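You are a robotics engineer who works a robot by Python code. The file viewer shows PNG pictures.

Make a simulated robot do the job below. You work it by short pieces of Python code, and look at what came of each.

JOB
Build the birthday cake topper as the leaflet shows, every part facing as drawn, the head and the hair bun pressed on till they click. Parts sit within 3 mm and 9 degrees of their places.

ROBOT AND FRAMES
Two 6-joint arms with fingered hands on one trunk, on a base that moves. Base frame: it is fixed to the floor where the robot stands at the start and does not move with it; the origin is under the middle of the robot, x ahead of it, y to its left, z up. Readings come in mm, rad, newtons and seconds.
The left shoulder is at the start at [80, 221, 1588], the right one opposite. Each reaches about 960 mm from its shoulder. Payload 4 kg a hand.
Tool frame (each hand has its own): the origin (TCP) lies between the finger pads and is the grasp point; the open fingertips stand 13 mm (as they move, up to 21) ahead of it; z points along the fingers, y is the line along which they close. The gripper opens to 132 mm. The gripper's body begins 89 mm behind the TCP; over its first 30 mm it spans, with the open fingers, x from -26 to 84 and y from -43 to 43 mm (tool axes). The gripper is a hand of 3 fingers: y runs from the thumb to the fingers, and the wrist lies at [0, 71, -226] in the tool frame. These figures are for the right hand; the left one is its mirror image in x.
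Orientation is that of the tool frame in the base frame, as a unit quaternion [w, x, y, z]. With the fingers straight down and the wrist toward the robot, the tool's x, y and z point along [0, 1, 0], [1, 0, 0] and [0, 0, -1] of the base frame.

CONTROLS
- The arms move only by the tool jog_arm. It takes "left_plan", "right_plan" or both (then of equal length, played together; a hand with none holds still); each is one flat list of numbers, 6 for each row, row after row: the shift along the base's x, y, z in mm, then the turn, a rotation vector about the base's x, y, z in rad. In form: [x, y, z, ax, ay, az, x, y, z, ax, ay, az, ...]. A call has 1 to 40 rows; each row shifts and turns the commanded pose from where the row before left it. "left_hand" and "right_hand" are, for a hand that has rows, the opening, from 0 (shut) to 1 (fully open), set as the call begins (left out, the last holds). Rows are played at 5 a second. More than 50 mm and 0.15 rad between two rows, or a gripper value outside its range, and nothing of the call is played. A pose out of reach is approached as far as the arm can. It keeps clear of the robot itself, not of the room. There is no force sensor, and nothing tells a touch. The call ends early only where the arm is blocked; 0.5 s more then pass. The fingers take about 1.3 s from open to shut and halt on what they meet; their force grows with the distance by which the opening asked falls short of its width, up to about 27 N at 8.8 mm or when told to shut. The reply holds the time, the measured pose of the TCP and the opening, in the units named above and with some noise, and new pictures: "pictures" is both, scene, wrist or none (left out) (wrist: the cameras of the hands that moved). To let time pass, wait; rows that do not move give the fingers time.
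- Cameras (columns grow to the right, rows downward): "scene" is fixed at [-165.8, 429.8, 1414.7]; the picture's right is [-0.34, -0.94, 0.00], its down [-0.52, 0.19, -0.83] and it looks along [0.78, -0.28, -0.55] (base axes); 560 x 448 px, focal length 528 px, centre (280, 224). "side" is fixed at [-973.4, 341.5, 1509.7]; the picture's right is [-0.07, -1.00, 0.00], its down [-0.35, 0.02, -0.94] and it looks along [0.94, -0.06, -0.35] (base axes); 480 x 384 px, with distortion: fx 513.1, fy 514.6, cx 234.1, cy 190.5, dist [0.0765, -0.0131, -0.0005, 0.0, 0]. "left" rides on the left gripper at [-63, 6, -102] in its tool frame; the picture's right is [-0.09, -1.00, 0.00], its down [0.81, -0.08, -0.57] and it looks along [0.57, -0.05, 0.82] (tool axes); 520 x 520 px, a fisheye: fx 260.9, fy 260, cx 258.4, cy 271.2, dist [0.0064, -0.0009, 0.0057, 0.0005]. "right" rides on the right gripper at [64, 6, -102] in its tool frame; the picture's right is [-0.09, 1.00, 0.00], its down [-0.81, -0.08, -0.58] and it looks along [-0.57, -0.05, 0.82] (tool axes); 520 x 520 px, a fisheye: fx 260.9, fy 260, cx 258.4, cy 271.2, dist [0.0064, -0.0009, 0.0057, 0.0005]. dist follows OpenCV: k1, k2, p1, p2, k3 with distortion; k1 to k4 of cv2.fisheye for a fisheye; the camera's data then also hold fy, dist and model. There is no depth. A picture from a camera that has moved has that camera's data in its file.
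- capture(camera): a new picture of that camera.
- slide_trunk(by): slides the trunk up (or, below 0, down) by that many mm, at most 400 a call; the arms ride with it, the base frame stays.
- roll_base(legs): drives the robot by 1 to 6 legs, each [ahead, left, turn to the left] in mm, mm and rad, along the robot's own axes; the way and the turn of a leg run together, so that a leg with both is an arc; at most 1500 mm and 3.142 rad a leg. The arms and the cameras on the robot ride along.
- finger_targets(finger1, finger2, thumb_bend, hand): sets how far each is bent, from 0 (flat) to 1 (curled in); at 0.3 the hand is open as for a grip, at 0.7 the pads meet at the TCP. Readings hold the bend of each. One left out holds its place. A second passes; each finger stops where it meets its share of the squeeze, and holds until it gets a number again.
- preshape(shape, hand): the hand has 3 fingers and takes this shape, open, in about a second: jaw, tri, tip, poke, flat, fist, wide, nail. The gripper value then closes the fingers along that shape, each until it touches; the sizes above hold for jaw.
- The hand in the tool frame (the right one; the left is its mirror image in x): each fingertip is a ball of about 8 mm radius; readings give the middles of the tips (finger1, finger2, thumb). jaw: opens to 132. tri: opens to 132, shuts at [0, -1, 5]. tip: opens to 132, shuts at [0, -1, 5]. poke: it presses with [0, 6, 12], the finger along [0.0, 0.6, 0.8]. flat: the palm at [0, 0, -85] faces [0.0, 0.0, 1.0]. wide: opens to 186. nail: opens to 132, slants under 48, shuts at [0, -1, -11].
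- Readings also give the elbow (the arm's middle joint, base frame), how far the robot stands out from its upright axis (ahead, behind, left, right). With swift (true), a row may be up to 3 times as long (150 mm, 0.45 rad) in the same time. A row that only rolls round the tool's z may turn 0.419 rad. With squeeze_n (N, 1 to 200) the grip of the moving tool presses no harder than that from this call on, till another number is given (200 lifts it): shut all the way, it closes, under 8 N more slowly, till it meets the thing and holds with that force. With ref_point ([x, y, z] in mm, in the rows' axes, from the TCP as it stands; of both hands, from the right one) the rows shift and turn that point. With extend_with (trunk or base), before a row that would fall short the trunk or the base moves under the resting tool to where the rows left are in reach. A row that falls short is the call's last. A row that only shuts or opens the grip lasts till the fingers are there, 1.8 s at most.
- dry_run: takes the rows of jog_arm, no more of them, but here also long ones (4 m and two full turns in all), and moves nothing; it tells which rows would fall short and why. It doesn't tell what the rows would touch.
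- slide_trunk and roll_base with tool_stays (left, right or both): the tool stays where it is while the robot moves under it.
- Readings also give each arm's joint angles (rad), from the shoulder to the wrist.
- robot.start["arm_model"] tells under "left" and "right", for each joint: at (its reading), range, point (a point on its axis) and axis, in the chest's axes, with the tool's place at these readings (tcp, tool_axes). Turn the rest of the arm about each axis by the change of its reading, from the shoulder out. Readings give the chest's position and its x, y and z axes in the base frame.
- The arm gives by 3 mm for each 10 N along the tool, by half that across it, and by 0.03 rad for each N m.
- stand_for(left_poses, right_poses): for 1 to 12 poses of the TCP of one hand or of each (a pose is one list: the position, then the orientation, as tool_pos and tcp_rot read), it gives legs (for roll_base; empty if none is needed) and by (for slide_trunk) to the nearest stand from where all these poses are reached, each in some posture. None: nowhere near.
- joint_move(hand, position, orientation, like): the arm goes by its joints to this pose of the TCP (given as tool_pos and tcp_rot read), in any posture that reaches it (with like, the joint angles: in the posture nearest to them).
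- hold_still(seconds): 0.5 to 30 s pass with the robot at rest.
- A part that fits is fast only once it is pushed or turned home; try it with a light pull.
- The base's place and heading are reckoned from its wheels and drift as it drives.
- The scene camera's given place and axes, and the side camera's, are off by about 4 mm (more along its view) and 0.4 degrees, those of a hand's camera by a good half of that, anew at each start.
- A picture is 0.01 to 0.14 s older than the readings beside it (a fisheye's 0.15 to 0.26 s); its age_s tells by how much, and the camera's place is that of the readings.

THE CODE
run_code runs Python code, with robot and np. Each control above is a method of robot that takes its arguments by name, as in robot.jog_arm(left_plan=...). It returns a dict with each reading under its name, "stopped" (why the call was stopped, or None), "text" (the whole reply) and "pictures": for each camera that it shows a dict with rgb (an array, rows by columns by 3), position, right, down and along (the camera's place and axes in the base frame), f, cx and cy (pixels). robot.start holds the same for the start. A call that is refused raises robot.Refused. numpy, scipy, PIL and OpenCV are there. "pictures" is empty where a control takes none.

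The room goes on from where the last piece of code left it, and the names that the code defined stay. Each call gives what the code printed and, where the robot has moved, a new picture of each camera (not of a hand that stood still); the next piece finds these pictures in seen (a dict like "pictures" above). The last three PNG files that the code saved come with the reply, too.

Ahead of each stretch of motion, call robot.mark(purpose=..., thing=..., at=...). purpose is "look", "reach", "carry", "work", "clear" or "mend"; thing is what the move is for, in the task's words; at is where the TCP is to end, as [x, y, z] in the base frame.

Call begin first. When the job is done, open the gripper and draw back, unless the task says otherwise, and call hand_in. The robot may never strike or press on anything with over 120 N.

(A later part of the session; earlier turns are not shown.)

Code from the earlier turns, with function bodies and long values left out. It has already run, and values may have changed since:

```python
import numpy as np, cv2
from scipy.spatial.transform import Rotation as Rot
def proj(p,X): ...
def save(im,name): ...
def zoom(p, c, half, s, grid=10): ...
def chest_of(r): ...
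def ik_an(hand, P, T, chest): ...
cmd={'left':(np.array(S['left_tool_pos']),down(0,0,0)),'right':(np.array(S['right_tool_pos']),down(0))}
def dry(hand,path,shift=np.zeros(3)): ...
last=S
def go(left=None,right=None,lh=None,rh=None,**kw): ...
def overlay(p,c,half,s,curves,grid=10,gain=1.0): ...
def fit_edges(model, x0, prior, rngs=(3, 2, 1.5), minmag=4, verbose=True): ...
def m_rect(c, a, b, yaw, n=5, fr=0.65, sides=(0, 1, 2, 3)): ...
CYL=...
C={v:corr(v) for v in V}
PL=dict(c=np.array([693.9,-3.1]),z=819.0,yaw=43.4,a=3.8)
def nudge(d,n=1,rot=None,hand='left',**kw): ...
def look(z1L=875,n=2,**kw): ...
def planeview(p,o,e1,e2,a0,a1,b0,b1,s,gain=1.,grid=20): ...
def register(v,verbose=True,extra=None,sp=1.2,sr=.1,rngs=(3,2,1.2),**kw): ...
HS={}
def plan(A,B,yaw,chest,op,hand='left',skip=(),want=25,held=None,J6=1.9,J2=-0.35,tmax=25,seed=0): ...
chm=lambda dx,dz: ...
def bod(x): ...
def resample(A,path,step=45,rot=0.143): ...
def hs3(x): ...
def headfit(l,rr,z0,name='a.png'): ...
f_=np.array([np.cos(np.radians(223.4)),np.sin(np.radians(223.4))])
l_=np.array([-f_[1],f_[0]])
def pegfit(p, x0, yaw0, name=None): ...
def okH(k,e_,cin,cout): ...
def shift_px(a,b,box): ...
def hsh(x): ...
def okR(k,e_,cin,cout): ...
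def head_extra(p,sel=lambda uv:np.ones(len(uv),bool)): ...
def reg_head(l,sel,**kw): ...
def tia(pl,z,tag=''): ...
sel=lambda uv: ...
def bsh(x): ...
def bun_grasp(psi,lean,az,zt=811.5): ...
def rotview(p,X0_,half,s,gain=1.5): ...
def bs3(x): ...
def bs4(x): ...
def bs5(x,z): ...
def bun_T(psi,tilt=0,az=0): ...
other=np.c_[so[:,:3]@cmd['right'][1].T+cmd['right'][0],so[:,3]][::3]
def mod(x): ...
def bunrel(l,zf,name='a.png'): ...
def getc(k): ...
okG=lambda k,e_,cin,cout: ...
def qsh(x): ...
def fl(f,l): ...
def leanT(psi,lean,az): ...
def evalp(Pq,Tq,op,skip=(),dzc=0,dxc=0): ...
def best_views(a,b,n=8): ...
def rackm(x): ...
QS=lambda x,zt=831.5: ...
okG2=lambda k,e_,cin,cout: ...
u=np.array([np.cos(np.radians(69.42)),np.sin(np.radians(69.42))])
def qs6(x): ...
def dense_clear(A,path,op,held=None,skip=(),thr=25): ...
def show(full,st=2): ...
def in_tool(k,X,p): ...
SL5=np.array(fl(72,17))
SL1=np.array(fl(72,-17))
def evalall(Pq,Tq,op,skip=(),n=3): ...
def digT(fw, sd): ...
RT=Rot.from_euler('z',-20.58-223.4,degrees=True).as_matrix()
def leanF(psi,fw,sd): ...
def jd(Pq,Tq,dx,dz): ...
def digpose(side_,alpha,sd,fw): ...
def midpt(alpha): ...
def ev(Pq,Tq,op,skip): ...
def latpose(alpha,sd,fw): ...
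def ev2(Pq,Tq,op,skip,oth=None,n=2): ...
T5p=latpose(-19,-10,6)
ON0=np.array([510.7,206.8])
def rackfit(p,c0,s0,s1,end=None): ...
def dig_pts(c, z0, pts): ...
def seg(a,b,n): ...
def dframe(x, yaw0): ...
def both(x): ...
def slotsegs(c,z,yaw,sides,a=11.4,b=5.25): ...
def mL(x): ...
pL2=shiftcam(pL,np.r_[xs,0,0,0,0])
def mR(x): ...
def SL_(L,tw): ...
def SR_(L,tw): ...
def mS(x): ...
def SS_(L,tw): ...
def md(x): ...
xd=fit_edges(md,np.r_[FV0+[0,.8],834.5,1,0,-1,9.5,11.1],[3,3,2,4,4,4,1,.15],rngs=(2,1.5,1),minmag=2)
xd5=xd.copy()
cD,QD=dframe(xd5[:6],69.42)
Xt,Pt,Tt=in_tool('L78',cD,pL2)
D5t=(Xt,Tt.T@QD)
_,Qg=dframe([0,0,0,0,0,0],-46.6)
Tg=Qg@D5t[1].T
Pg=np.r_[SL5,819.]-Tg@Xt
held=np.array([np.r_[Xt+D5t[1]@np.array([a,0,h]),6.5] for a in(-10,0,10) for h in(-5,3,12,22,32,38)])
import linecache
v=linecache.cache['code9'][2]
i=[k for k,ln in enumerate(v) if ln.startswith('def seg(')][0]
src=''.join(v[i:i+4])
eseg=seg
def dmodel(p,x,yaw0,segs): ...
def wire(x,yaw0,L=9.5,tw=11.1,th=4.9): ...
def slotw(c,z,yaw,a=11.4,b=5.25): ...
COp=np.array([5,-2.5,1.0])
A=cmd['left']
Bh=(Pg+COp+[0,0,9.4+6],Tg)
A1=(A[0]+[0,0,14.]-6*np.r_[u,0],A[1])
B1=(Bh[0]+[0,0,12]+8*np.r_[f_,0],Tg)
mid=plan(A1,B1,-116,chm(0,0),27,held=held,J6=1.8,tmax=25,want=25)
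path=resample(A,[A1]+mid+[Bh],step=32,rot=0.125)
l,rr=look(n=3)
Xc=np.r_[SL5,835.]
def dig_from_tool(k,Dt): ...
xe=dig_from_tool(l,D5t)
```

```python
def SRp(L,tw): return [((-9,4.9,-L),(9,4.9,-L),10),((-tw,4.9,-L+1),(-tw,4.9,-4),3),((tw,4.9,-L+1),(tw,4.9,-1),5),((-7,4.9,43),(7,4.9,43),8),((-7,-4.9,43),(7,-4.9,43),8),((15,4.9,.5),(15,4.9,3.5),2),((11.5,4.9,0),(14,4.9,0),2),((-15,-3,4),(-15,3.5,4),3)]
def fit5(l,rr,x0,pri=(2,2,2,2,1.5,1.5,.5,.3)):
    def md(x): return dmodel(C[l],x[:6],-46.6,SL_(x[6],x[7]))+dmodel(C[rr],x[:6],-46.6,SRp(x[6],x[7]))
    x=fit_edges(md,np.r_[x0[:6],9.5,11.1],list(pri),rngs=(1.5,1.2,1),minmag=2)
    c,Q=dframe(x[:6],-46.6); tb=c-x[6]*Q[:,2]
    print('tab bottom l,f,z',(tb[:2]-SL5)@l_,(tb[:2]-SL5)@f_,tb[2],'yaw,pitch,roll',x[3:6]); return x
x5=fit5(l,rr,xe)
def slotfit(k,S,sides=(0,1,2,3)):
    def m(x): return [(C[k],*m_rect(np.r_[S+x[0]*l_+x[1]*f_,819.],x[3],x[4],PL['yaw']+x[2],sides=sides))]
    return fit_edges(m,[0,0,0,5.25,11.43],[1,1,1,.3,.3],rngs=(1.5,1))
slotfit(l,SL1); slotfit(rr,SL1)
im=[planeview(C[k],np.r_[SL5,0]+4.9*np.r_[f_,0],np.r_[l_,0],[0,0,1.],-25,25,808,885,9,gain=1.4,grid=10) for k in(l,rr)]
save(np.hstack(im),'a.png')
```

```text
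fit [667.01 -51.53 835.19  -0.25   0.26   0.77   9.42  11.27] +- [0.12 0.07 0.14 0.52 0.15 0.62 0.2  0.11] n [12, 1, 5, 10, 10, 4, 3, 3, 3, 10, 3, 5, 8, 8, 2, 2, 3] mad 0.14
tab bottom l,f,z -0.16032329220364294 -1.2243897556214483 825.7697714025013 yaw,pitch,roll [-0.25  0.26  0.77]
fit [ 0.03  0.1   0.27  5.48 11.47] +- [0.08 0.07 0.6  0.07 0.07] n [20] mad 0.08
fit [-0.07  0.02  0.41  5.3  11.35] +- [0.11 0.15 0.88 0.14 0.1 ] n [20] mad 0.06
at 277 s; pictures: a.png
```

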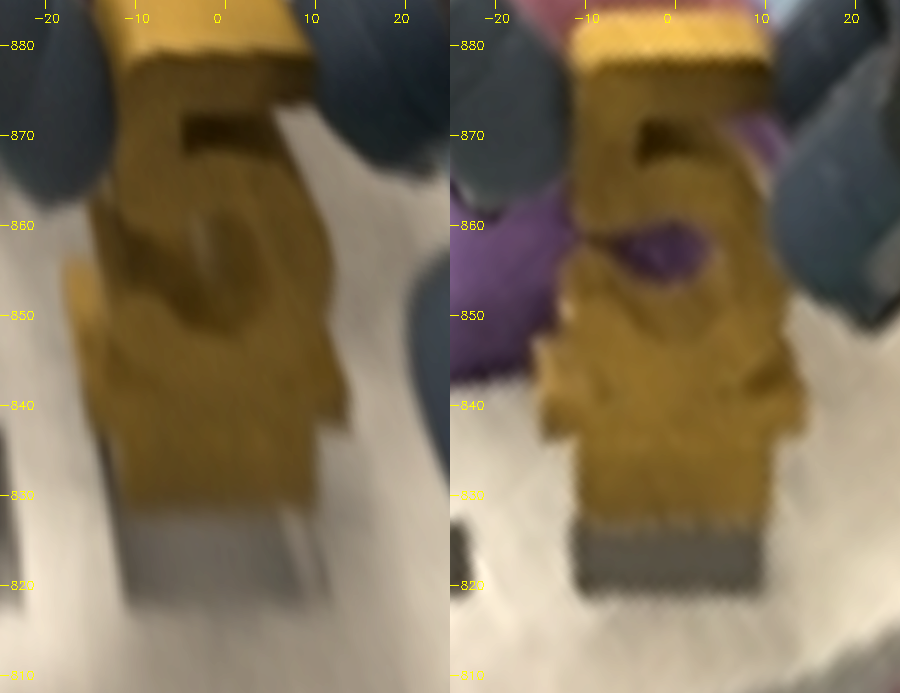

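```python
nudge(np.r_[1.25*f_+0.2*l_,-4.5],1)
l,rr=look(n=3)
register(l,z1=0,slots=(0,1)); register(rr,z1=0,slots=(0,1))
xe=dig_from_tool(l,D5t); print(xe, 'off l,f',(xe[:2]-SL5)@l_,(xe[:2]-SL5)@f_)
x5=fit5(l,rr,xe+[0,0,.5,0,0,0])
im=[planeview(C[k],np.r_[SL5,0]+4.9*np.r_[f_,0],np.r_[l_,0],[0,0,1.],-25,25,808,885,9,gain=1.4,grid=10) for k in(l,rr)]
save(np.hstack(im),'a.png')
```

```text
t 278.0 stopped None chest [189.8, -20.6, 1586.1] base [183.2, -19.1, -0.007]
left [662.2 -55.2 870.5] err [-0.82  2.34 -1.93] rot(deg) [0.19 0.25 0.26] open 27.2 tips [[-12.4, 24.2, 5.5], [12.4, 19.2, 7.7], [0.0, -17.0, 3.9]] q [-0.68  0.35  0.89 -0.37 -1.67 -0.39]
t 278.5 stopped None chest [189.6, -20.4, 1586.1] base [183.2, -19.1, -0.007]
left [662.1 -55.4 870.6] err [-0.92  2.14 -1.83] rot(deg) [0.19 0.25 0.26] open 27.2 tips [[-12.4, 24.2, 5.5], [12.4, 19.2, 7.7], [0.0, -17.0, 3.9]] q [-0.68  0.35  0.89 -0.37 -1.67 -0.39]
L80 tcp by camera [662.84 -55.45 869.51]
L80 fit [-1.   -0.83  0.94 -0.01  0.1   0.02] +- [0.21 0.23 0.32 0.08 0.1  0.08] n [56, 20, 10] mad 0.17
R80 fit [-0.68 -0.34  1.51  0.04 -0.01  0.1 ] +- [0.45 0.36 0.47 0.08 0.09 0.1 ] n [63, 20, 11] mad 0.14
[666.48 -53.68 829.2    0.15  -0.17  -0.32] off l,f 0.9146139689659936 0.6760895697949294
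fit [666.7  -53.82 829.55  -1.51   0.37   2.76  10.14  11.03] +- [0.13 0.07 0.15 0.58 0.16 0.61 0.19 0.08] n [12, 4, 5, 10, 10, 5, 3, 3, 3, 10, 0, 5, 8, 8, 2, 2, 3] mad 0.17
tab bottom l,f,z 1.650786845386584 0.5582132322419873 819.421272151724 yaw,pitch,roll [-1.51  0.37  2.76]
at 278 s; pictures: scene, left, side, a.png
```

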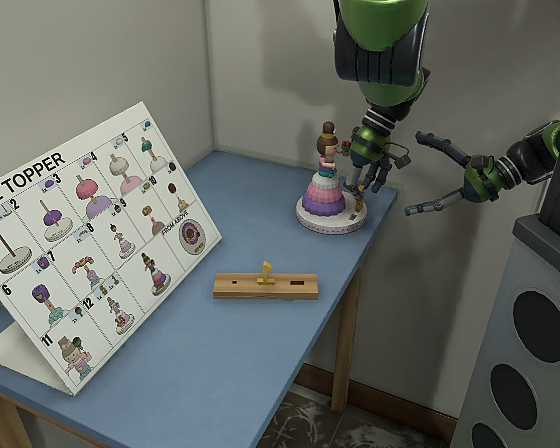

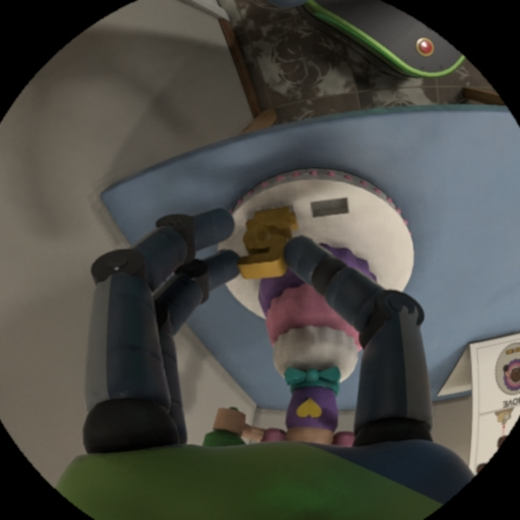

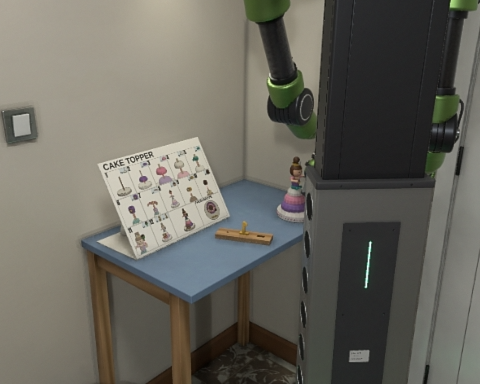

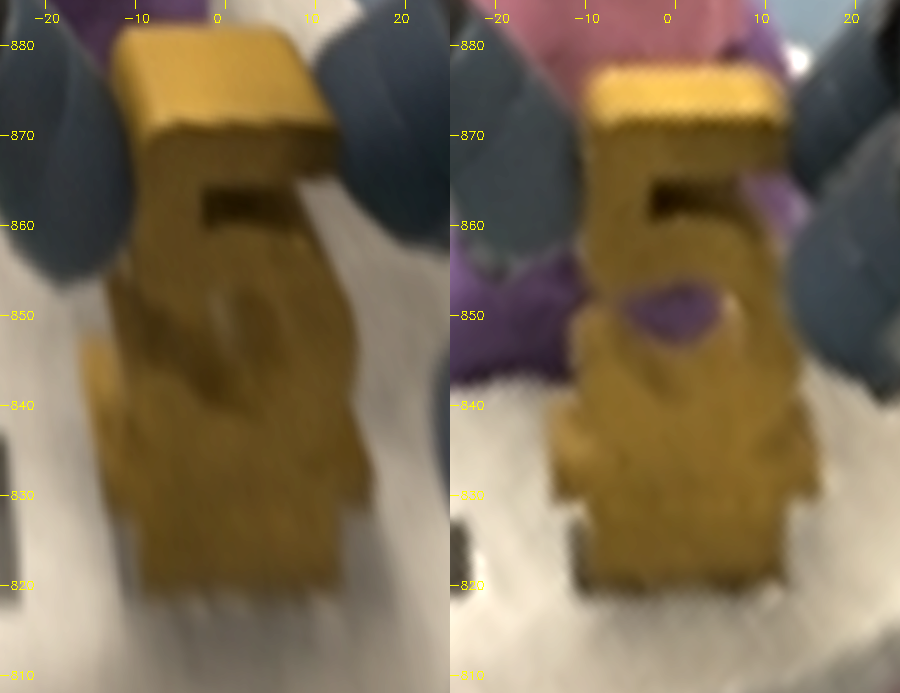

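```python
nudge(np.r_[-0.55*f_-1.5*l_,0.4],1)
l,rr=look(n=3)
register(l,z1=0,slots=(0,1)); register(rr,z1=0,slots=(0,1))
xe=dig_from_tool(l,D5t); print(xe, 'off l,f',(xe[:2]-SL5)@l_,(xe[:2]-SL5)@f_)
x5=fit5(l,rr,xe+[0,0,.5,0,0,0])
im=[planeview(C[k],np.r_[SL5,0]+4.9*np.r_[f_,0],np.r_[l_,0],[0,0,1.],-22,22,812,845,16,gain=1.4,grid=10) for k in(l,rr)]
save(np.vstack(im),'a.png')
```

```text
t 279.1 stopped None chest [189.6, -20.4, 1586.1] base [183.2, -19.1, -0.007]
left [660.1 -53.3 871.5] err [-2.29  2.77 -1.33] rot(deg) [0.19 0.25 0.26] open 27.2 tips [[-12.4, 24.2, 5.5], [12.4, 19.2, 7.7], [0.0, -17.0, 3.9]] q [-0.68  0.35  0.91 -0.37 -1.68 -0.4 ]
t 279.6 stopped None chest [189.6, -20.5, 1586.1] base [183.2, -19.1, -0.007]
left [660.  -53.3 871.5] err [-2.39  2.77 -1.33] rot(deg) [0.19 0.25 0.26] open 27.2 tips [[-12.4, 24.2, 5.5], [12.4, 19.2, 7.7], [0.0, -17.0, 3.9]] q [-0.68  0.34  0.91 -0.37 -1.68 -0.4 ]
L81 tcp by camera [660.32 -54.76 870.93]
L81 fit [-0.28 -0.37 -0.51  0.09 -0.   -0.08] +- [0.17 0.28 0.28 0.11 0.07 0.08] n [57, 20, 8] mad 0.13
R81 fit [-0.95 -0.2   1.56  0.03 -0.01  0.04] +- [0.41 0.35 0.46 0.08 0.09 0.1 ] n [60, 20, 15] mad 0.14
[664.96 -52.36 829.4    0.06   0.04  -0.41] off l,f -1.0916631651827293 0.8741287137080321
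fit [664.95 -52.47 830.24  -1.27   0.93   1.88  10.54  11.2 ] +- [0.13 0.07 0.15 0.59 0.17 0.6  0.21 0.09] n [11, 3, 5, 10, 10, 5, 3, 3, 3, 10, 3, 5, 8, 8, 2, 2, 3] mad 0.18
tab bottom l,f,z -0.6767674487929624 0.7920571630246104 819.7023913195366 yaw,pitch,roll [-1.27  0.93  1.88]
at 280 s; pictures: scene, side, a.png
```

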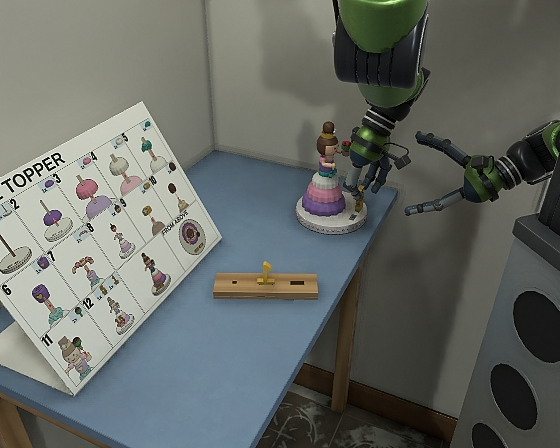

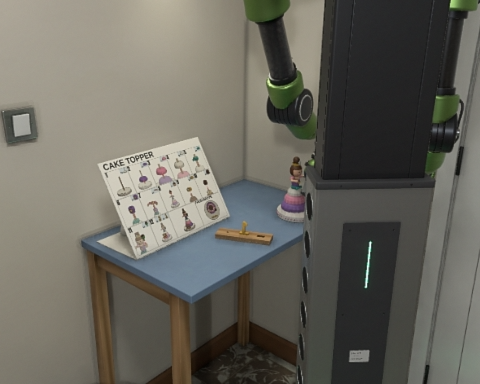

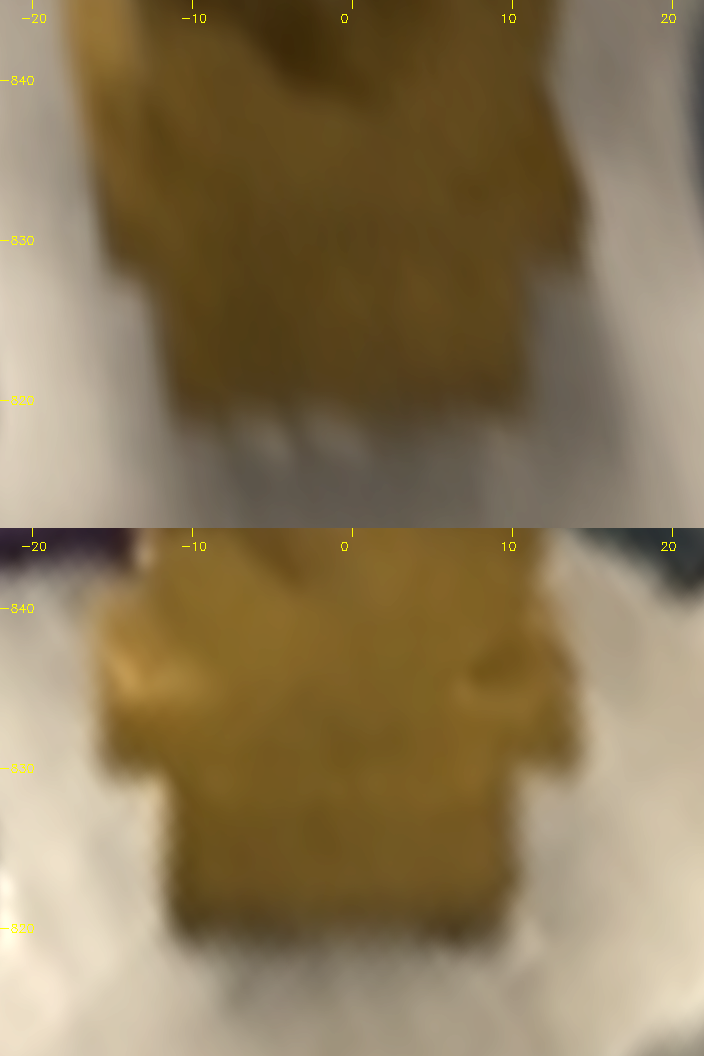

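```python
def chk5():
    global l,rr,xe,x5
    l,rr=look(n=3)
    register(l,z1=0,slots=(0,1),verbose=False); register(rr,z1=0,slots=(0,1),verbose=False)
    xe=dig_from_tool(l,D5t); print(xe, 'off l,f',(xe[:2]-SL5)@l_,(xe[:2]-SL5)@f_)
    x5=fit5(l,rr,xe+[0,0,.5,0,0,0])
    im=[planeview(C[k],np.r_[SL5,0]+4.9*np.r_[f_,0],np.r_[l_,0],[0,0,1.],-22,22,812,878,11,gain=1.4,grid=10) for k in(l,rr)]
    save(np.hstack(im),'a.png')
nudge(np.r_[-0.65*f_+0.45*l_,0.],1)
chk5()
```

```text
t 280.1 stopped None chest [189.6, -20.5, 1586.1] base [183.2, -19.1, -0.007]
left [662.9 -53.2 871.8] err [-0.27  2.75 -1.03] rot(deg) [0.19 0.25 0.26] open 27.2 tips [[-12.4, 24.2, 5.5], [12.4, 19.2, 7.7], [0.0, -17.0, 3.9]] q [-0.67  0.35  0.9  -0.37 -1.67 -0.4 ]
t 280.6 stopped None chest [189.6, -20.5, 1586.1] base [183.2, -19.1, -0.007]
left [663.1 -53.1 871.8] err [-0.07  2.85 -1.03] rot(deg) [0.19 0.25 0.26] open 27.2 tips [[-12.4, 24.2, 5.5], [12.4, 19.2, 7.7], [0.0, -17.0, 3.9]] q [-0.67  0.35  0.9  -0.37 -1.67 -0.4 ]
L82 tcp by camera [662.56 -54.04 871.25]
[666.39 -52.13 829.88   0.18  -0.1   -0.33] off l,f -0.2791819402433389 -0.3225399389527564
fit [666.05 -52.28 830.6   -0.24   0.32   0.58   9.57  11.39] +- [0.13 0.07 0.15 0.5  0.16 0.56 0.24 0.1 ] n [12, 1, 5, 10, 10, 5, 3, 3, 3, 0, 3, 5, 8, 8, 2, 2, 3] mad 0.11
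tab bottom l,f,z -0.3013158667952546 -0.026631815427381814 821.0287431340814 yaw,pitch,roll [-0.24  0.32  0.58]
at 281 s; pictures: scene, side, a.png
```

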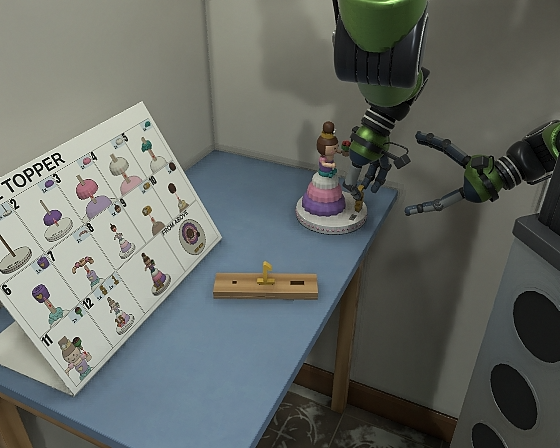

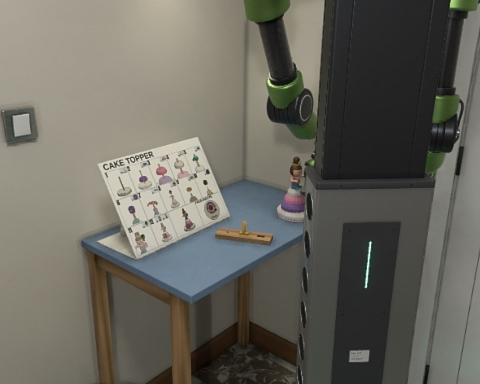

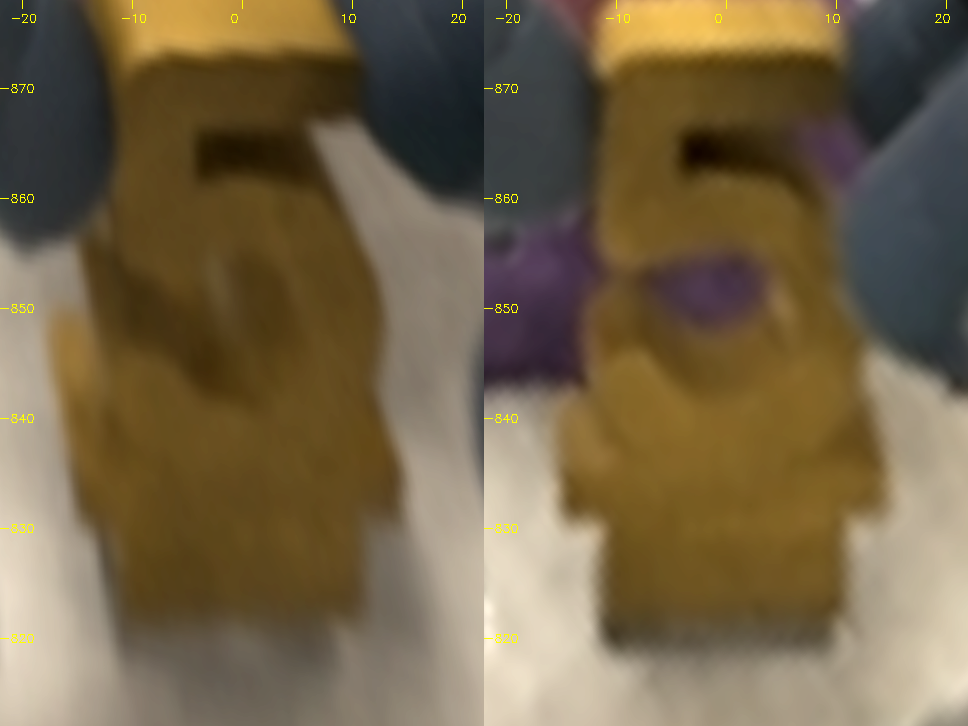

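```python
nudge([0,0,-5.],3)
chk5()
```

```text
t 281.5 stopped None chest [189.7, -20.5, 1586.1] base [183.2, -19.1, -0.007]
left [661.9 -53.  866.4] err [-1.27  2.95 -1.43] rot(deg) [0.2  0.25 0.14] open 27.2 tips [[-12.4, 24.2, 5.5], [12.4, 19.2, 7.7], [0.0, -17.0, 3.9]] q [-0.67  0.36  0.87 -0.37 -1.65 -0.39]
t 282.0 stopped None chest [189.6, -20.5, 1586.1] base [183.2, -19.1, -0.007]
left [661.8 -53.1 866.4] err [-1.37  2.85 -1.43] rot(deg) [0.09 0.22 0.13] open 27.2 tips [[-12.4, 24.2, 5.5], [12.4, 19.2, 7.7], [0.0, -17.0, 3.9]] q [-0.67  0.36  0.87 -0.37 -1.65 -0.39]
L83 tcp by camera [661.97 -54.83 866.95]
[666.35 -52.19 824.35   0.21  -0.14  -0.29] off l,f -0.2662401756619753 -0.2550900805690662
fit [666.58 -52.2  824.64  -2.24   0.62   3.44   7.6   11.41] +- [0.15 0.07 0.17 0.63 0.17 0.74 0.25 0.08] n [12, 4, 5, 9, 10, 5, 3, 3, 3, 2, 3, 5, 8, 8, 2, 2, 3] mad 0.17
tab bottom l,f,z 0.3608463707018551 -0.47969175818897575 817.0469599563863 yaw,pitch,roll [-2.24  0.62  3.44]
at 282 s; pictures: scene, left, side, a.png
```

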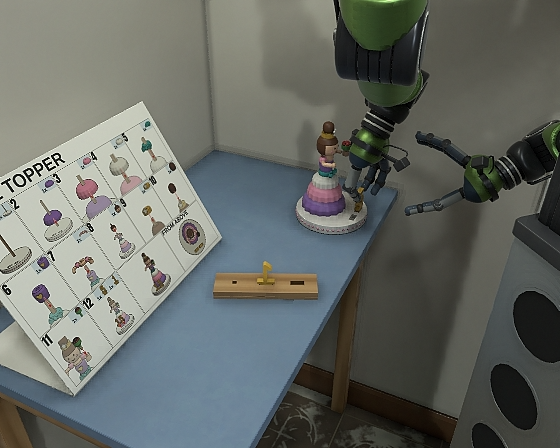

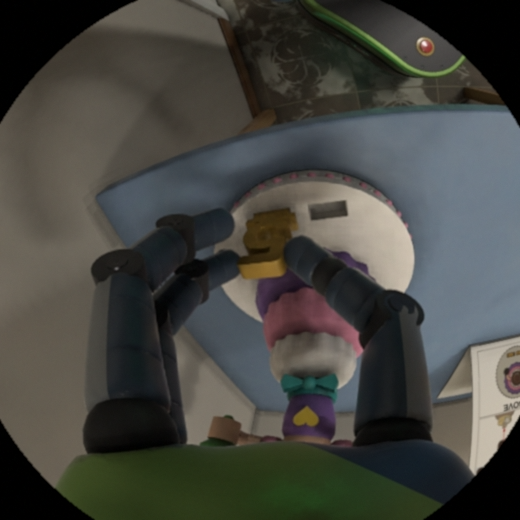

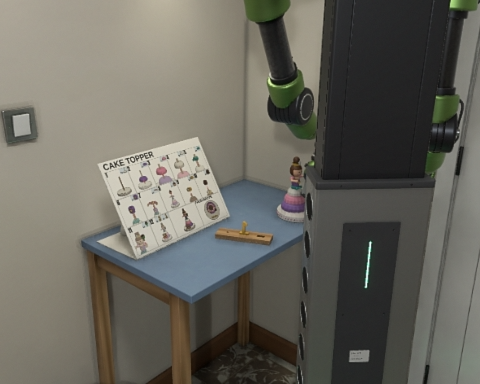

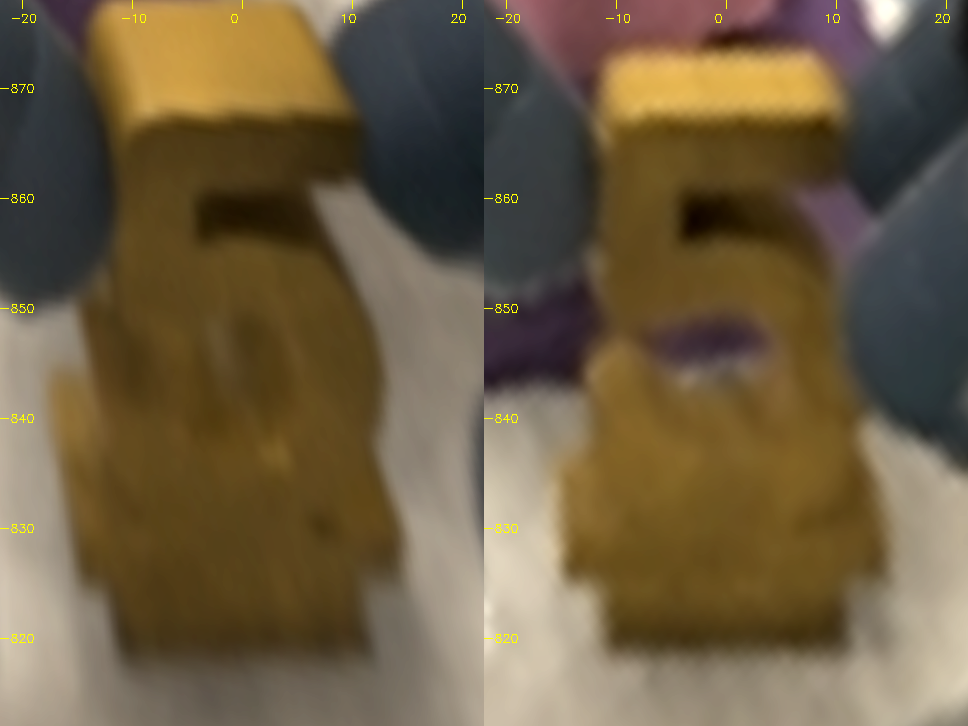

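```python
nudge([0,0,-6.5],3)
chk5()
```

```text
t 282.9 stopped None chest [189.6, -20.5, 1586.1] base [183.2, -19.1, -0.007]
left [660.6 -55.2 859.7] err [-2.57  0.75 -1.63] rot(deg) [0.09 0.22 0.13] open 27.1 tips [[-12.4, 24.2, 5.5], [12.4, 19.2, 7.7], [0.0, -17.0, 3.9]] q [-0.68  0.37  0.83 -0.37 -1.63 -0.38]
t 283.4 stopped None chest [189.5, -20.4, 1586.1] base [183.2, -19.1, -0.007]
left [660.5 -55.1 859.6] err [-2.67  0.85 -1.73] rot(deg) [0.09 0.22 0.13] open 26.8 tips [[-12.4, 24.2, 5.5], [12.4, 19.2, 7.7], [0.0, -17.0, 3.9]] q [-0.68  0.37  0.83 -0.37 -1.63 -0.38]
L84 tcp by camera [660.97 -55.13 859.92]
[666.08 -52.75 818.02   0.04  -0.05  -0.29] off l,f -0.046078396093179964 0.32838481877315356
fit [666.44 -52.4  819.26  -2.61   1.54   3.54  10.5    9.95] +- [0.14 0.07 0.19 0.62 0.16 0.71 0.25 0.09] n [6, 4, 3, 9, 10, 5, 3, 3, 3, 5, 1, 3, 8, 8, 2, 2, 3] mad 0.18
tab bottom l,f,z 0.6128085399638484 -0.4242068750293084 808.7795722583933 yaw,pitch,roll [-2.61  1.54  3.54]
at 283 s; pictures: scene, left, side, a.png
```

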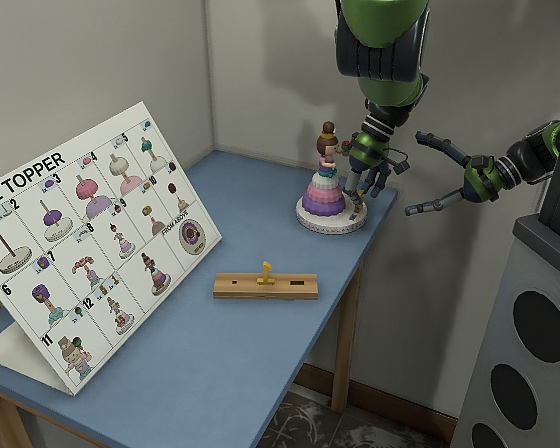

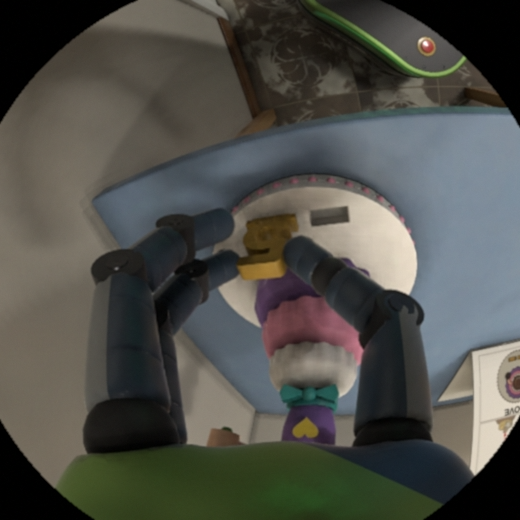

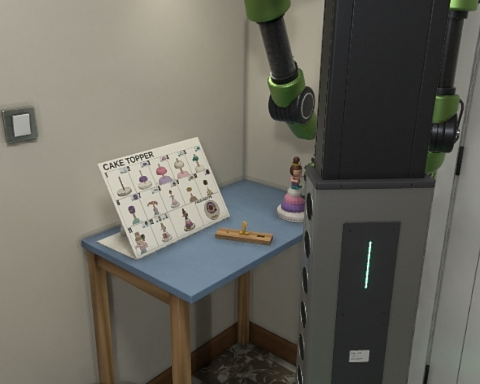

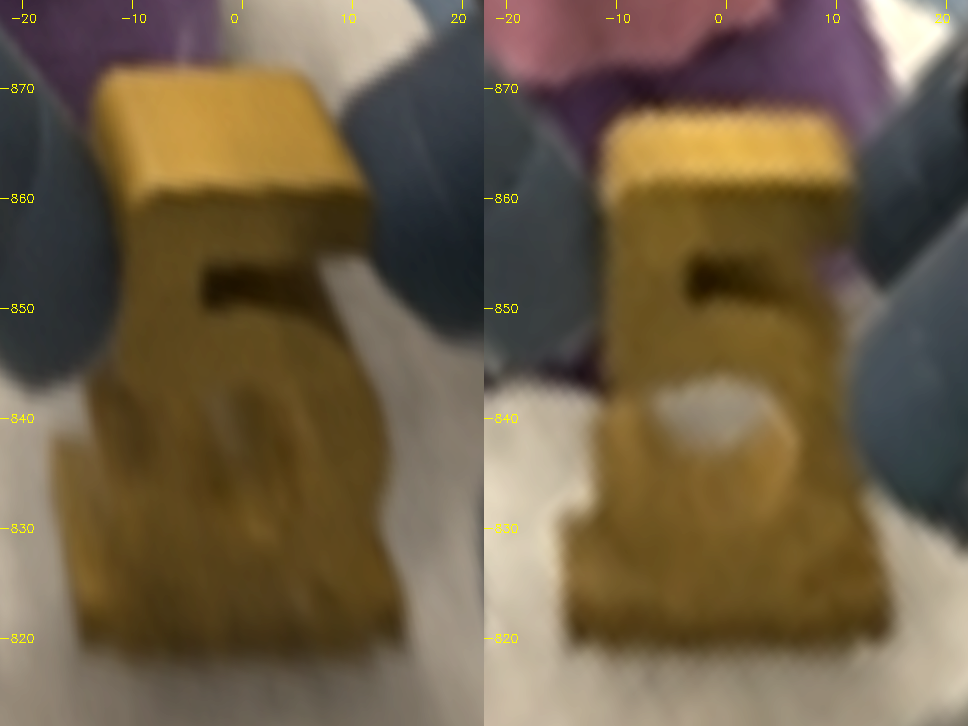

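```python
CYL['fiveP']=(tuple(SL5+5*l_),8,819,862); CYL['fiveP2']=(tuple(SL5-6.5*l_),6.5,819,862)
print(CYL['one'],ON0)
def hand_sph3(h1,h2,ht):
    s=[];nm=[]
    def add(l,n): s.extend(l); nm.extend([n]*len(l))
    for z in (-108,-125): add(seg([0,-20,z],[0,22,z],27),'body')
    add(seg([-33,-8,-108],[-33,10,-108],9)+seg([-33,-8,-130],[-33,10,-130],9),'clamp')
    add(seg([30,6,-112],[66,6,-108],8),'camarm'); add([np.r_[68,6,-106,19]],'cam')
    add(seg([0,8,-150],[0,71,-226],36,44),'wrist')
    for x,sg,k0,h,n in ((12,1,53,h1,'f1'),(-12,1,53,h2,'f2'),(0,-1,58,ht,'th')):
        k=[x,sg*(k0+0.42*(h-41)),-40]; j=[x,sg*(h+8),-10]
        add(seg([x,sg*28,-88],k,11)+[np.r_[x-4,k[1:],11.5],np.r_[x+4,k[1:],11.5]],n); add(seg(k,j,10,9.5)+seg(j,[x,sg*h,4.7],9,8.5),n+'tip')
    s=np.array(s); s[:,0]*=-1
    return s,nm
for key,hh in ((901,(10.4,18,10.4)),(902,(15,18,15)),(903,(18,18,18))): HS[('left',key)]=hand_sph3(*hh)
M1=midpt(30)
for sd in(-35,-40,-45,-50,-55):
  for fw in(-4,0,4,8):
    Tq=digpose(1,30,sd,fw); Pq=np.r_[SL1+0.5*l_,819+36.]-Tq@M1
    Tk=RT@Tq; Pk=np.r_[ON0+0.5*u,815+36.]-Tk@M1
    print(sd,fw,'place',ev2(Pq,Tq,902,('one',),other,3),'pick',ev2(Pk,Tk,903,('one',),other,1),'hov',ev2(Pk+[0,0,20],Tk,903,('one',),other,1)[:2])
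```

```text
((np.float64(510.7), np.float64(208.0)), 12, 815, 859) [510.7 206.8]
-35 -4 place (0.94, 611, [(1, 'fiveP2', 'f2tip'), (8, 'fiveP', 'f2tip'), (10, 'purple2', 'thtip')]) pick (1.69, 582, [(40, 'table', 'thtip')]) hov (1.75, 564)
-35 0 place (0.96, 613, [(1, 'fiveP2', 'f2tip'), (8, 'fiveP', 'f2tip'), (11, 'purple2', 'thtip')]) pick (1.75, 592, [(41, 'table', 'thtip')]) hov (1.81, 575)
-35 4 place (0.99, 615, [(1, 'fiveP2', 'f2tip'), (8, 'fiveP', 'f2tip'), (12, 'purple2', 'thtip')]) pick (1.81, 603, [(43, 'table', 'thtip')]) hov (1.87, 586)
-35 8 place (1.02, 619, [(1, 'fiveP2', 'f2tip'), (8, 'fiveP', 'f2tip'), (12, 'purple3', 'thtip')]) pick (1.86, 616, [(43, 'table', 'f1tip')]) hov (1.92, 599)
-40 -4 place (0.84, 610, [(3, 'fiveP2', 'f2tip'), (10, 'fiveP', 'f2tip'), (10, 'purple2', 'thtip')]) pick (1.68, 591, [(40, 'table', 'thtip')]) hov (1.74, 573)
-40 0 place (0.86, 611, [(3, 'fiveP2', 'f2tip'), (10, 'fiveP', 'f2tip'), (11, 'purple2', 'thtip')]) pick (1.74, 601, [(41, 'table', 'thtip')]) hov (1.8, 583)
-40 4 place (0.89, 614, [(3, 'fiveP2', 'f2tip'), (10, 'fiveP', 'f2tip'), (11, 'purple2', 'thtip')]) pick (1.8, 612, [(42, 'table', 'thtip')]) hov (1.86, 594)
-40 8 place (0.93, 618, [(3, 'fiveP2', 'f2tip'), (10, 'fiveP', 'f2tip'), (12, 'purple3', 'thtip')]) pick (1.85, 623, [(43, 'table', 'f1tip')]) hov (1.91, 606)
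-45 -4 place (0.74, 610, [(5, 'fiveP2', 'f2tip'), (10, 'purple2', 'thtip'), (11, 'purple3', 'thtip')]) pick (1.68, 602, [(40, 'table', 'thtip')]) hov (1.74, 584)
-45 0 place (0.76, 612, [(5, 'fiveP2', 'f2tip'), (11, 'purple2', 'thtip'), (11, 'purple3', 'thtip')]) pick (1.74, 612, [(41, 'table', 'thtip')]) hov (1.8, 594)
-45 4 place (0.8, 615, [(5, 'fiveP2', 'f2tip'), (11, 'purple2', 'thtip'), (12, 'purple3', 'thtip')]) pick (1.79, 622, [(42, 'table', 'thtip')]) hov (1.85, 605)
-45 8 place (0.84, 619, [(5, 'fiveP2', 'f2tip'), (12, 'fiveP', 'f2tip'), (12, 'purple3', 'thtip')]) pick (1.84, 633, [(44, 'table', 'thtip')]) hov (1.9, 616)
-50 -4 place (0.63, 613, [(7, 'fiveP2', 'f2tip'), (10, 'purple2', 'thtip'), (11, 'purple3', 'thtip')]) pick (1.68, 615, [(40, 'table', 'thtip')]) hov (1.75, 597)
-50 0 place (0.66, 615, [(7, 'fiveP2', 'f2tip'), (11, 'purple2', 'thtip'), (11, 'purple3', 'thtip')]) pick (1.74, 624, [(41, 'table', 'thtip')]) hov (1.8, 606)
-50 4 place (0.7, 618, [(7, 'fiveP2', 'f2tip'), (11, 'purple2', 'thtip'), (12, 'purple3', 'thtip')]) pick (1.78, 634, [(42, 'table', 'thtip')]) hov (1.85, 616)
-50 8 place (0.75, 622, [(7, 'fiveP2', 'f2tip'), (12, 'purple3', 'thtip'), (12, 'purple2', 'thtip')]) pick (1.83, 644, [(43, 'table', 'thtip')]) hov (1.89, 627)
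-55 -4 place (0.53, 619, [(9, 'fiveP2', 'f2tip'), (10, 'purple2', 'thtip'), (11, 'purple3', 'thtip')]) pick (1.69, 629, [(39, 'table', 'thtip')]) hov (1.75, 611)
-55 0 place (0.57, 621, [(9, 'fiveP2', 'f2tip'), (11, 'purple2', 'thtip'), (11, 'purple3', 'thtip')]) pick (1.73, 638, [(41, 'table', 'thtip')]) hov (1.8, 620)
-55 4 place (0.62, 624, [(9, 'fiveP2', 'f2tip'), (11, 'purple2', 'thtip'), (11, 'purple3', 'thtip')]) pick (1.78, 647, [(42, 'table', 'thtip')]) hov (1.84, 629)
-55 8 place (0.67, 628, [(9, 'fiveP2', 'f2tip'), (12, 'purple2', 'thtip'), (12, 'purple3', 'thtip')]) pick (1.81, 657, [(43, 'table', 'thtip')]) hov (1.88, 639)
at 283 s; pictures: none, as the robot has not moved
```

```python
_h3=hand_sph3
def hand_sph4(h1,h2,ht):
    s,nm=_h3(h1,h2,ht)
    ex=[[-12,h1+3,13.5,3.5],[12,h2+3,13.5,3.5],[0,-ht-3,13.5,3.5]]
    return np.vstack([s,ex]),nm+['n1','n2','nth']
for key,hh in ((901,(10.4,19,10.4)),(902,(15,19,15)),(903,(19,19,19)),(904,(23.5,23.5,23.5))): HS[('left',key)]=hand_sph4(*hh)
Tq=digpose(1,30,-50,0); Pq=np.r_[SL1+0.5*l_,819+36.]-Tq@M1
Tk=RT@Tq; Pk=np.r_[ON0+0.5*u,815+36.]-Tk@M1
print(ev2(Pq,Tq,902,('one',),other,4),ev2(Pk,Tk,903,('one',),other,4))
for nm_,t in (('f1',[-12,10.4,4.7]),('f2',[12,19,4.7]),('th',[0,-10.4,4.7]),('cam',[-63,6,-102])):
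    X_=Pq+Tq@t; print(nm_,'l,f,h',np.round([(X_[:2]-SL1)@l_,(X_[:2]-SL1)@f_,X_[2]-819],1))
COk=np.array([4.3,-2.2,1.2])
A=cmd['left']; A1=(A[0]+[0,0,30.]+4*np.r_[f_,0],A[1])
Hk=(Pk+COk+[0,0,10]-16*Tk[:,2],Tk); print('hover',Hk[0],ik_an('left',*Hk,chm(0,0)))
mid=plan(A1,Hk,77,chm(0,0),904,J6=1.8,tmax=25,want=25)
path=resample(A,[(A[0]+[0,0,15.]+1*np.r_[f_,0],A[1]),A1]+mid,step=40,rot=0.14)
dense_clear(A,path,904,None,(),thr=32); show(path,2); print(len(path), dry('left',path))
```

```text
(0.66, 615, [(6, 'fiveP2', 'n2'), (8, 'purple2', 'nth'), (10, 'purple', 'nth'), (11, 'purple3', 'nth')]) (1.74, 624, [(39, 'table', 'nth'), (126, 'leaflet', 'n2'), (132, 'plate', 'cam'), (134, 'free', 'wrist')])
f1 l,f,h [ 0.7 12.4 36.2]
f2 l,f,h [16.8  7.9 55.4]
th l,f,h [  0.7 -11.6  36.2]
cam l,f,h [-110.9   34.1   69.3]
hover [508.43 194.4  879.68] ({'J1': np.float64(-0.592095311632147), 'J2': np.float64(-0.02720881548628029), 'J4': np.float64(1.1355262571866875), 'J6': np.float64(1.807358244921236)}, np.float64(608.1383610155649))
plan cost 562 ctrl [ -3. -13.  14.   4.   3.  -2.  16. -38.   0.  -2.  -3.  -1.] rows 12 ends [[13.16, 1.65, 664.41], [8.15, 1.81, 608.14]]
[('fiveP', -1.7, 'f2tip', '0/74'), ('fiveP2', 7.7, 'thtip', '0/74'), ('one', 9.8, 'thtip', '71/74'), ('purple2', 21.3, 'thtip', '0/74'), ('purple', 21.6, 'nth', '0/74'), ('purple3', 22.4, 'thtip', '0/74'), ('plate', 24.6, 'nth', '0/74'), ('pink', 25.6, 'thtip', '0/74'), ('headP', 25.9, 'clamp', '0/74'), ('free', 26.9, 'th', '5/74'), ('pink2', 28.2, 'thtip', '0/74'), ('head2', 29.4, 'clamp', '0/74'), ('starP', 29.5, 'clamp', '1/74'), ('bqP', 30.3, 'clamp', '0/74'), ('pink3', 31.7, 'thtip', '0/74')]
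[656. -55. 893.] tilt 14 psi -67 1.67 0.41 660
[628. -24. 902.] tilt 20 psi -54 1.78 0.29 632
[607.   7. 901.] tilt 28 psi -42 1.8 0.2 617
[585.  43. 895.] tilt 36 psi -30 1.78 0.12 610
[560.  93. 887.] tilt 42 psi -17 1.77 0.06 607
[526. 159. 881.] tilt 47 psi -5 1.79 -0.0 607
[508. 194. 880.] tilt 50 psi -0 1.81 -0.03 608
12 every row is in reach
at 283 s; pictures: scene, side
```

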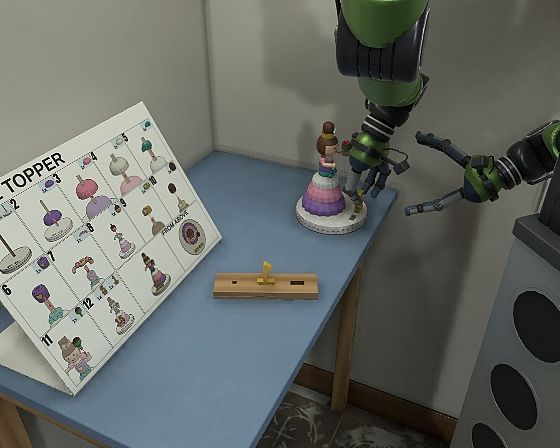

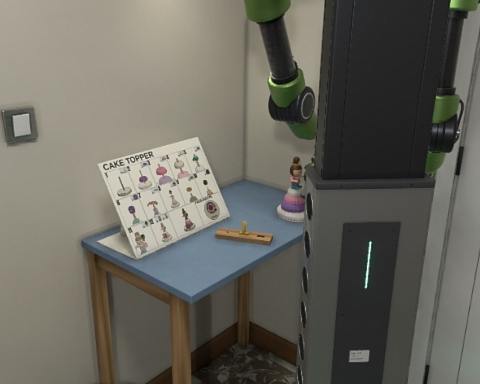

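```python
robot.mark(purpose='clear',thing='digit 5',at=[float(v) for v in A1[0]])
r=go(left=[cmd['left']],lh=32/132)
print(last['left_fingertips'],last['left_shape'])
ok=last['left_fingertips'][1][1]>22.5 and last['left_fingertips'][2][1]<-22.5
if ok:
    r=go(left=[(A[0]+[0,0,12.]+1*np.r_[f_,0],A[1]),path[0]])
    robot.mark(purpose='reach',thing='digit 1',at=[float(v) for v in Pk+COk])
    r=go(left=path[1:])
    l,rr=look(n=3)
    X=np.r_[ON0,840.]
    p=getc(l); save(zoom(p,proj(p,X[None])[0],70,7),'a.png')
    p=getc(rr); save(zoom(p,proj(p,X[None])[0],35,12),'b.png')
    save(zoom(p,proj(p,np.r_[SL5,840.][None])[0],60,7),'c.png')
```

```text
t 284.6 stopped None chest [189.6, -20.5, 1586.1] base [183.2, -19.1, -0.007]
left [661.6 -54.6 859.3] err [-1.57  1.35 -2.03] rot(deg) [0.09 0.22 0.13] open 31.1 tips [[-12.2, 25.3, 4.9], [11.1, 23.9, 6.4], [0.1, -25.5, 3.8]] q [-0.67  0.37  0.83 -0.37 -1.62 -0.38]
[[-12.2, 25.3, 4.9], [11.1, 23.9, 6.4], [0.1, -25.5, 3.8]] jaw
t 285.7 stopped None chest [189.6, -20.5, 1586.1] base [183.2, -19.1, -0.007]
left [654.6 -53.4 892.6] err [-1.85  1.42 -0.42] rot(deg) [-0.1   0.3  -0.02] open 31.2 tips [[-11.9, 24.5, 4.9], [12.2, 23.3, 5.5], [0.1, -25.5, 3.8]] q [-0.68  0.3   1.04 -0.37 -1.77 -0.39]
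t 288.5 stopped None chest [187.5, -19.9, 1586.6] base [183.2, -19.1, -0.007]
left [505.2 197.1 878.4] err [-3.23  2.7  -1.28] rot(deg) [-0.65  0.14  0.26] open 31.2 tips [[-11.9, 24.5, 4.9], [12.2, 23.3, 5.5], [0.1, -25.5, 3.8]] q [-0.59 -0.14  1.35 -0.25 -1.9   1.04]
t 289.0 stopped None chest [187.7, -20.2, 1586.6] base [183.2, -19.1, -0.007]
left [505.8 196.  879.9] err [-2.63  1.6   0.22] rot(deg) [-0.37  0.06  0.29] open 31.2 tips [[-11.9, 24.5, 4.9], [12.2, 23.3, 5.5], [0.1, -25.5, 3.8]] q [-0.59 -0.14  1.35 -0.25 -1.9   1.04]
L85 tcp by camera [505.77 197.23 879.81]
at 289 s; pictures: scene, left, side, a.png, b.png, c.png
```

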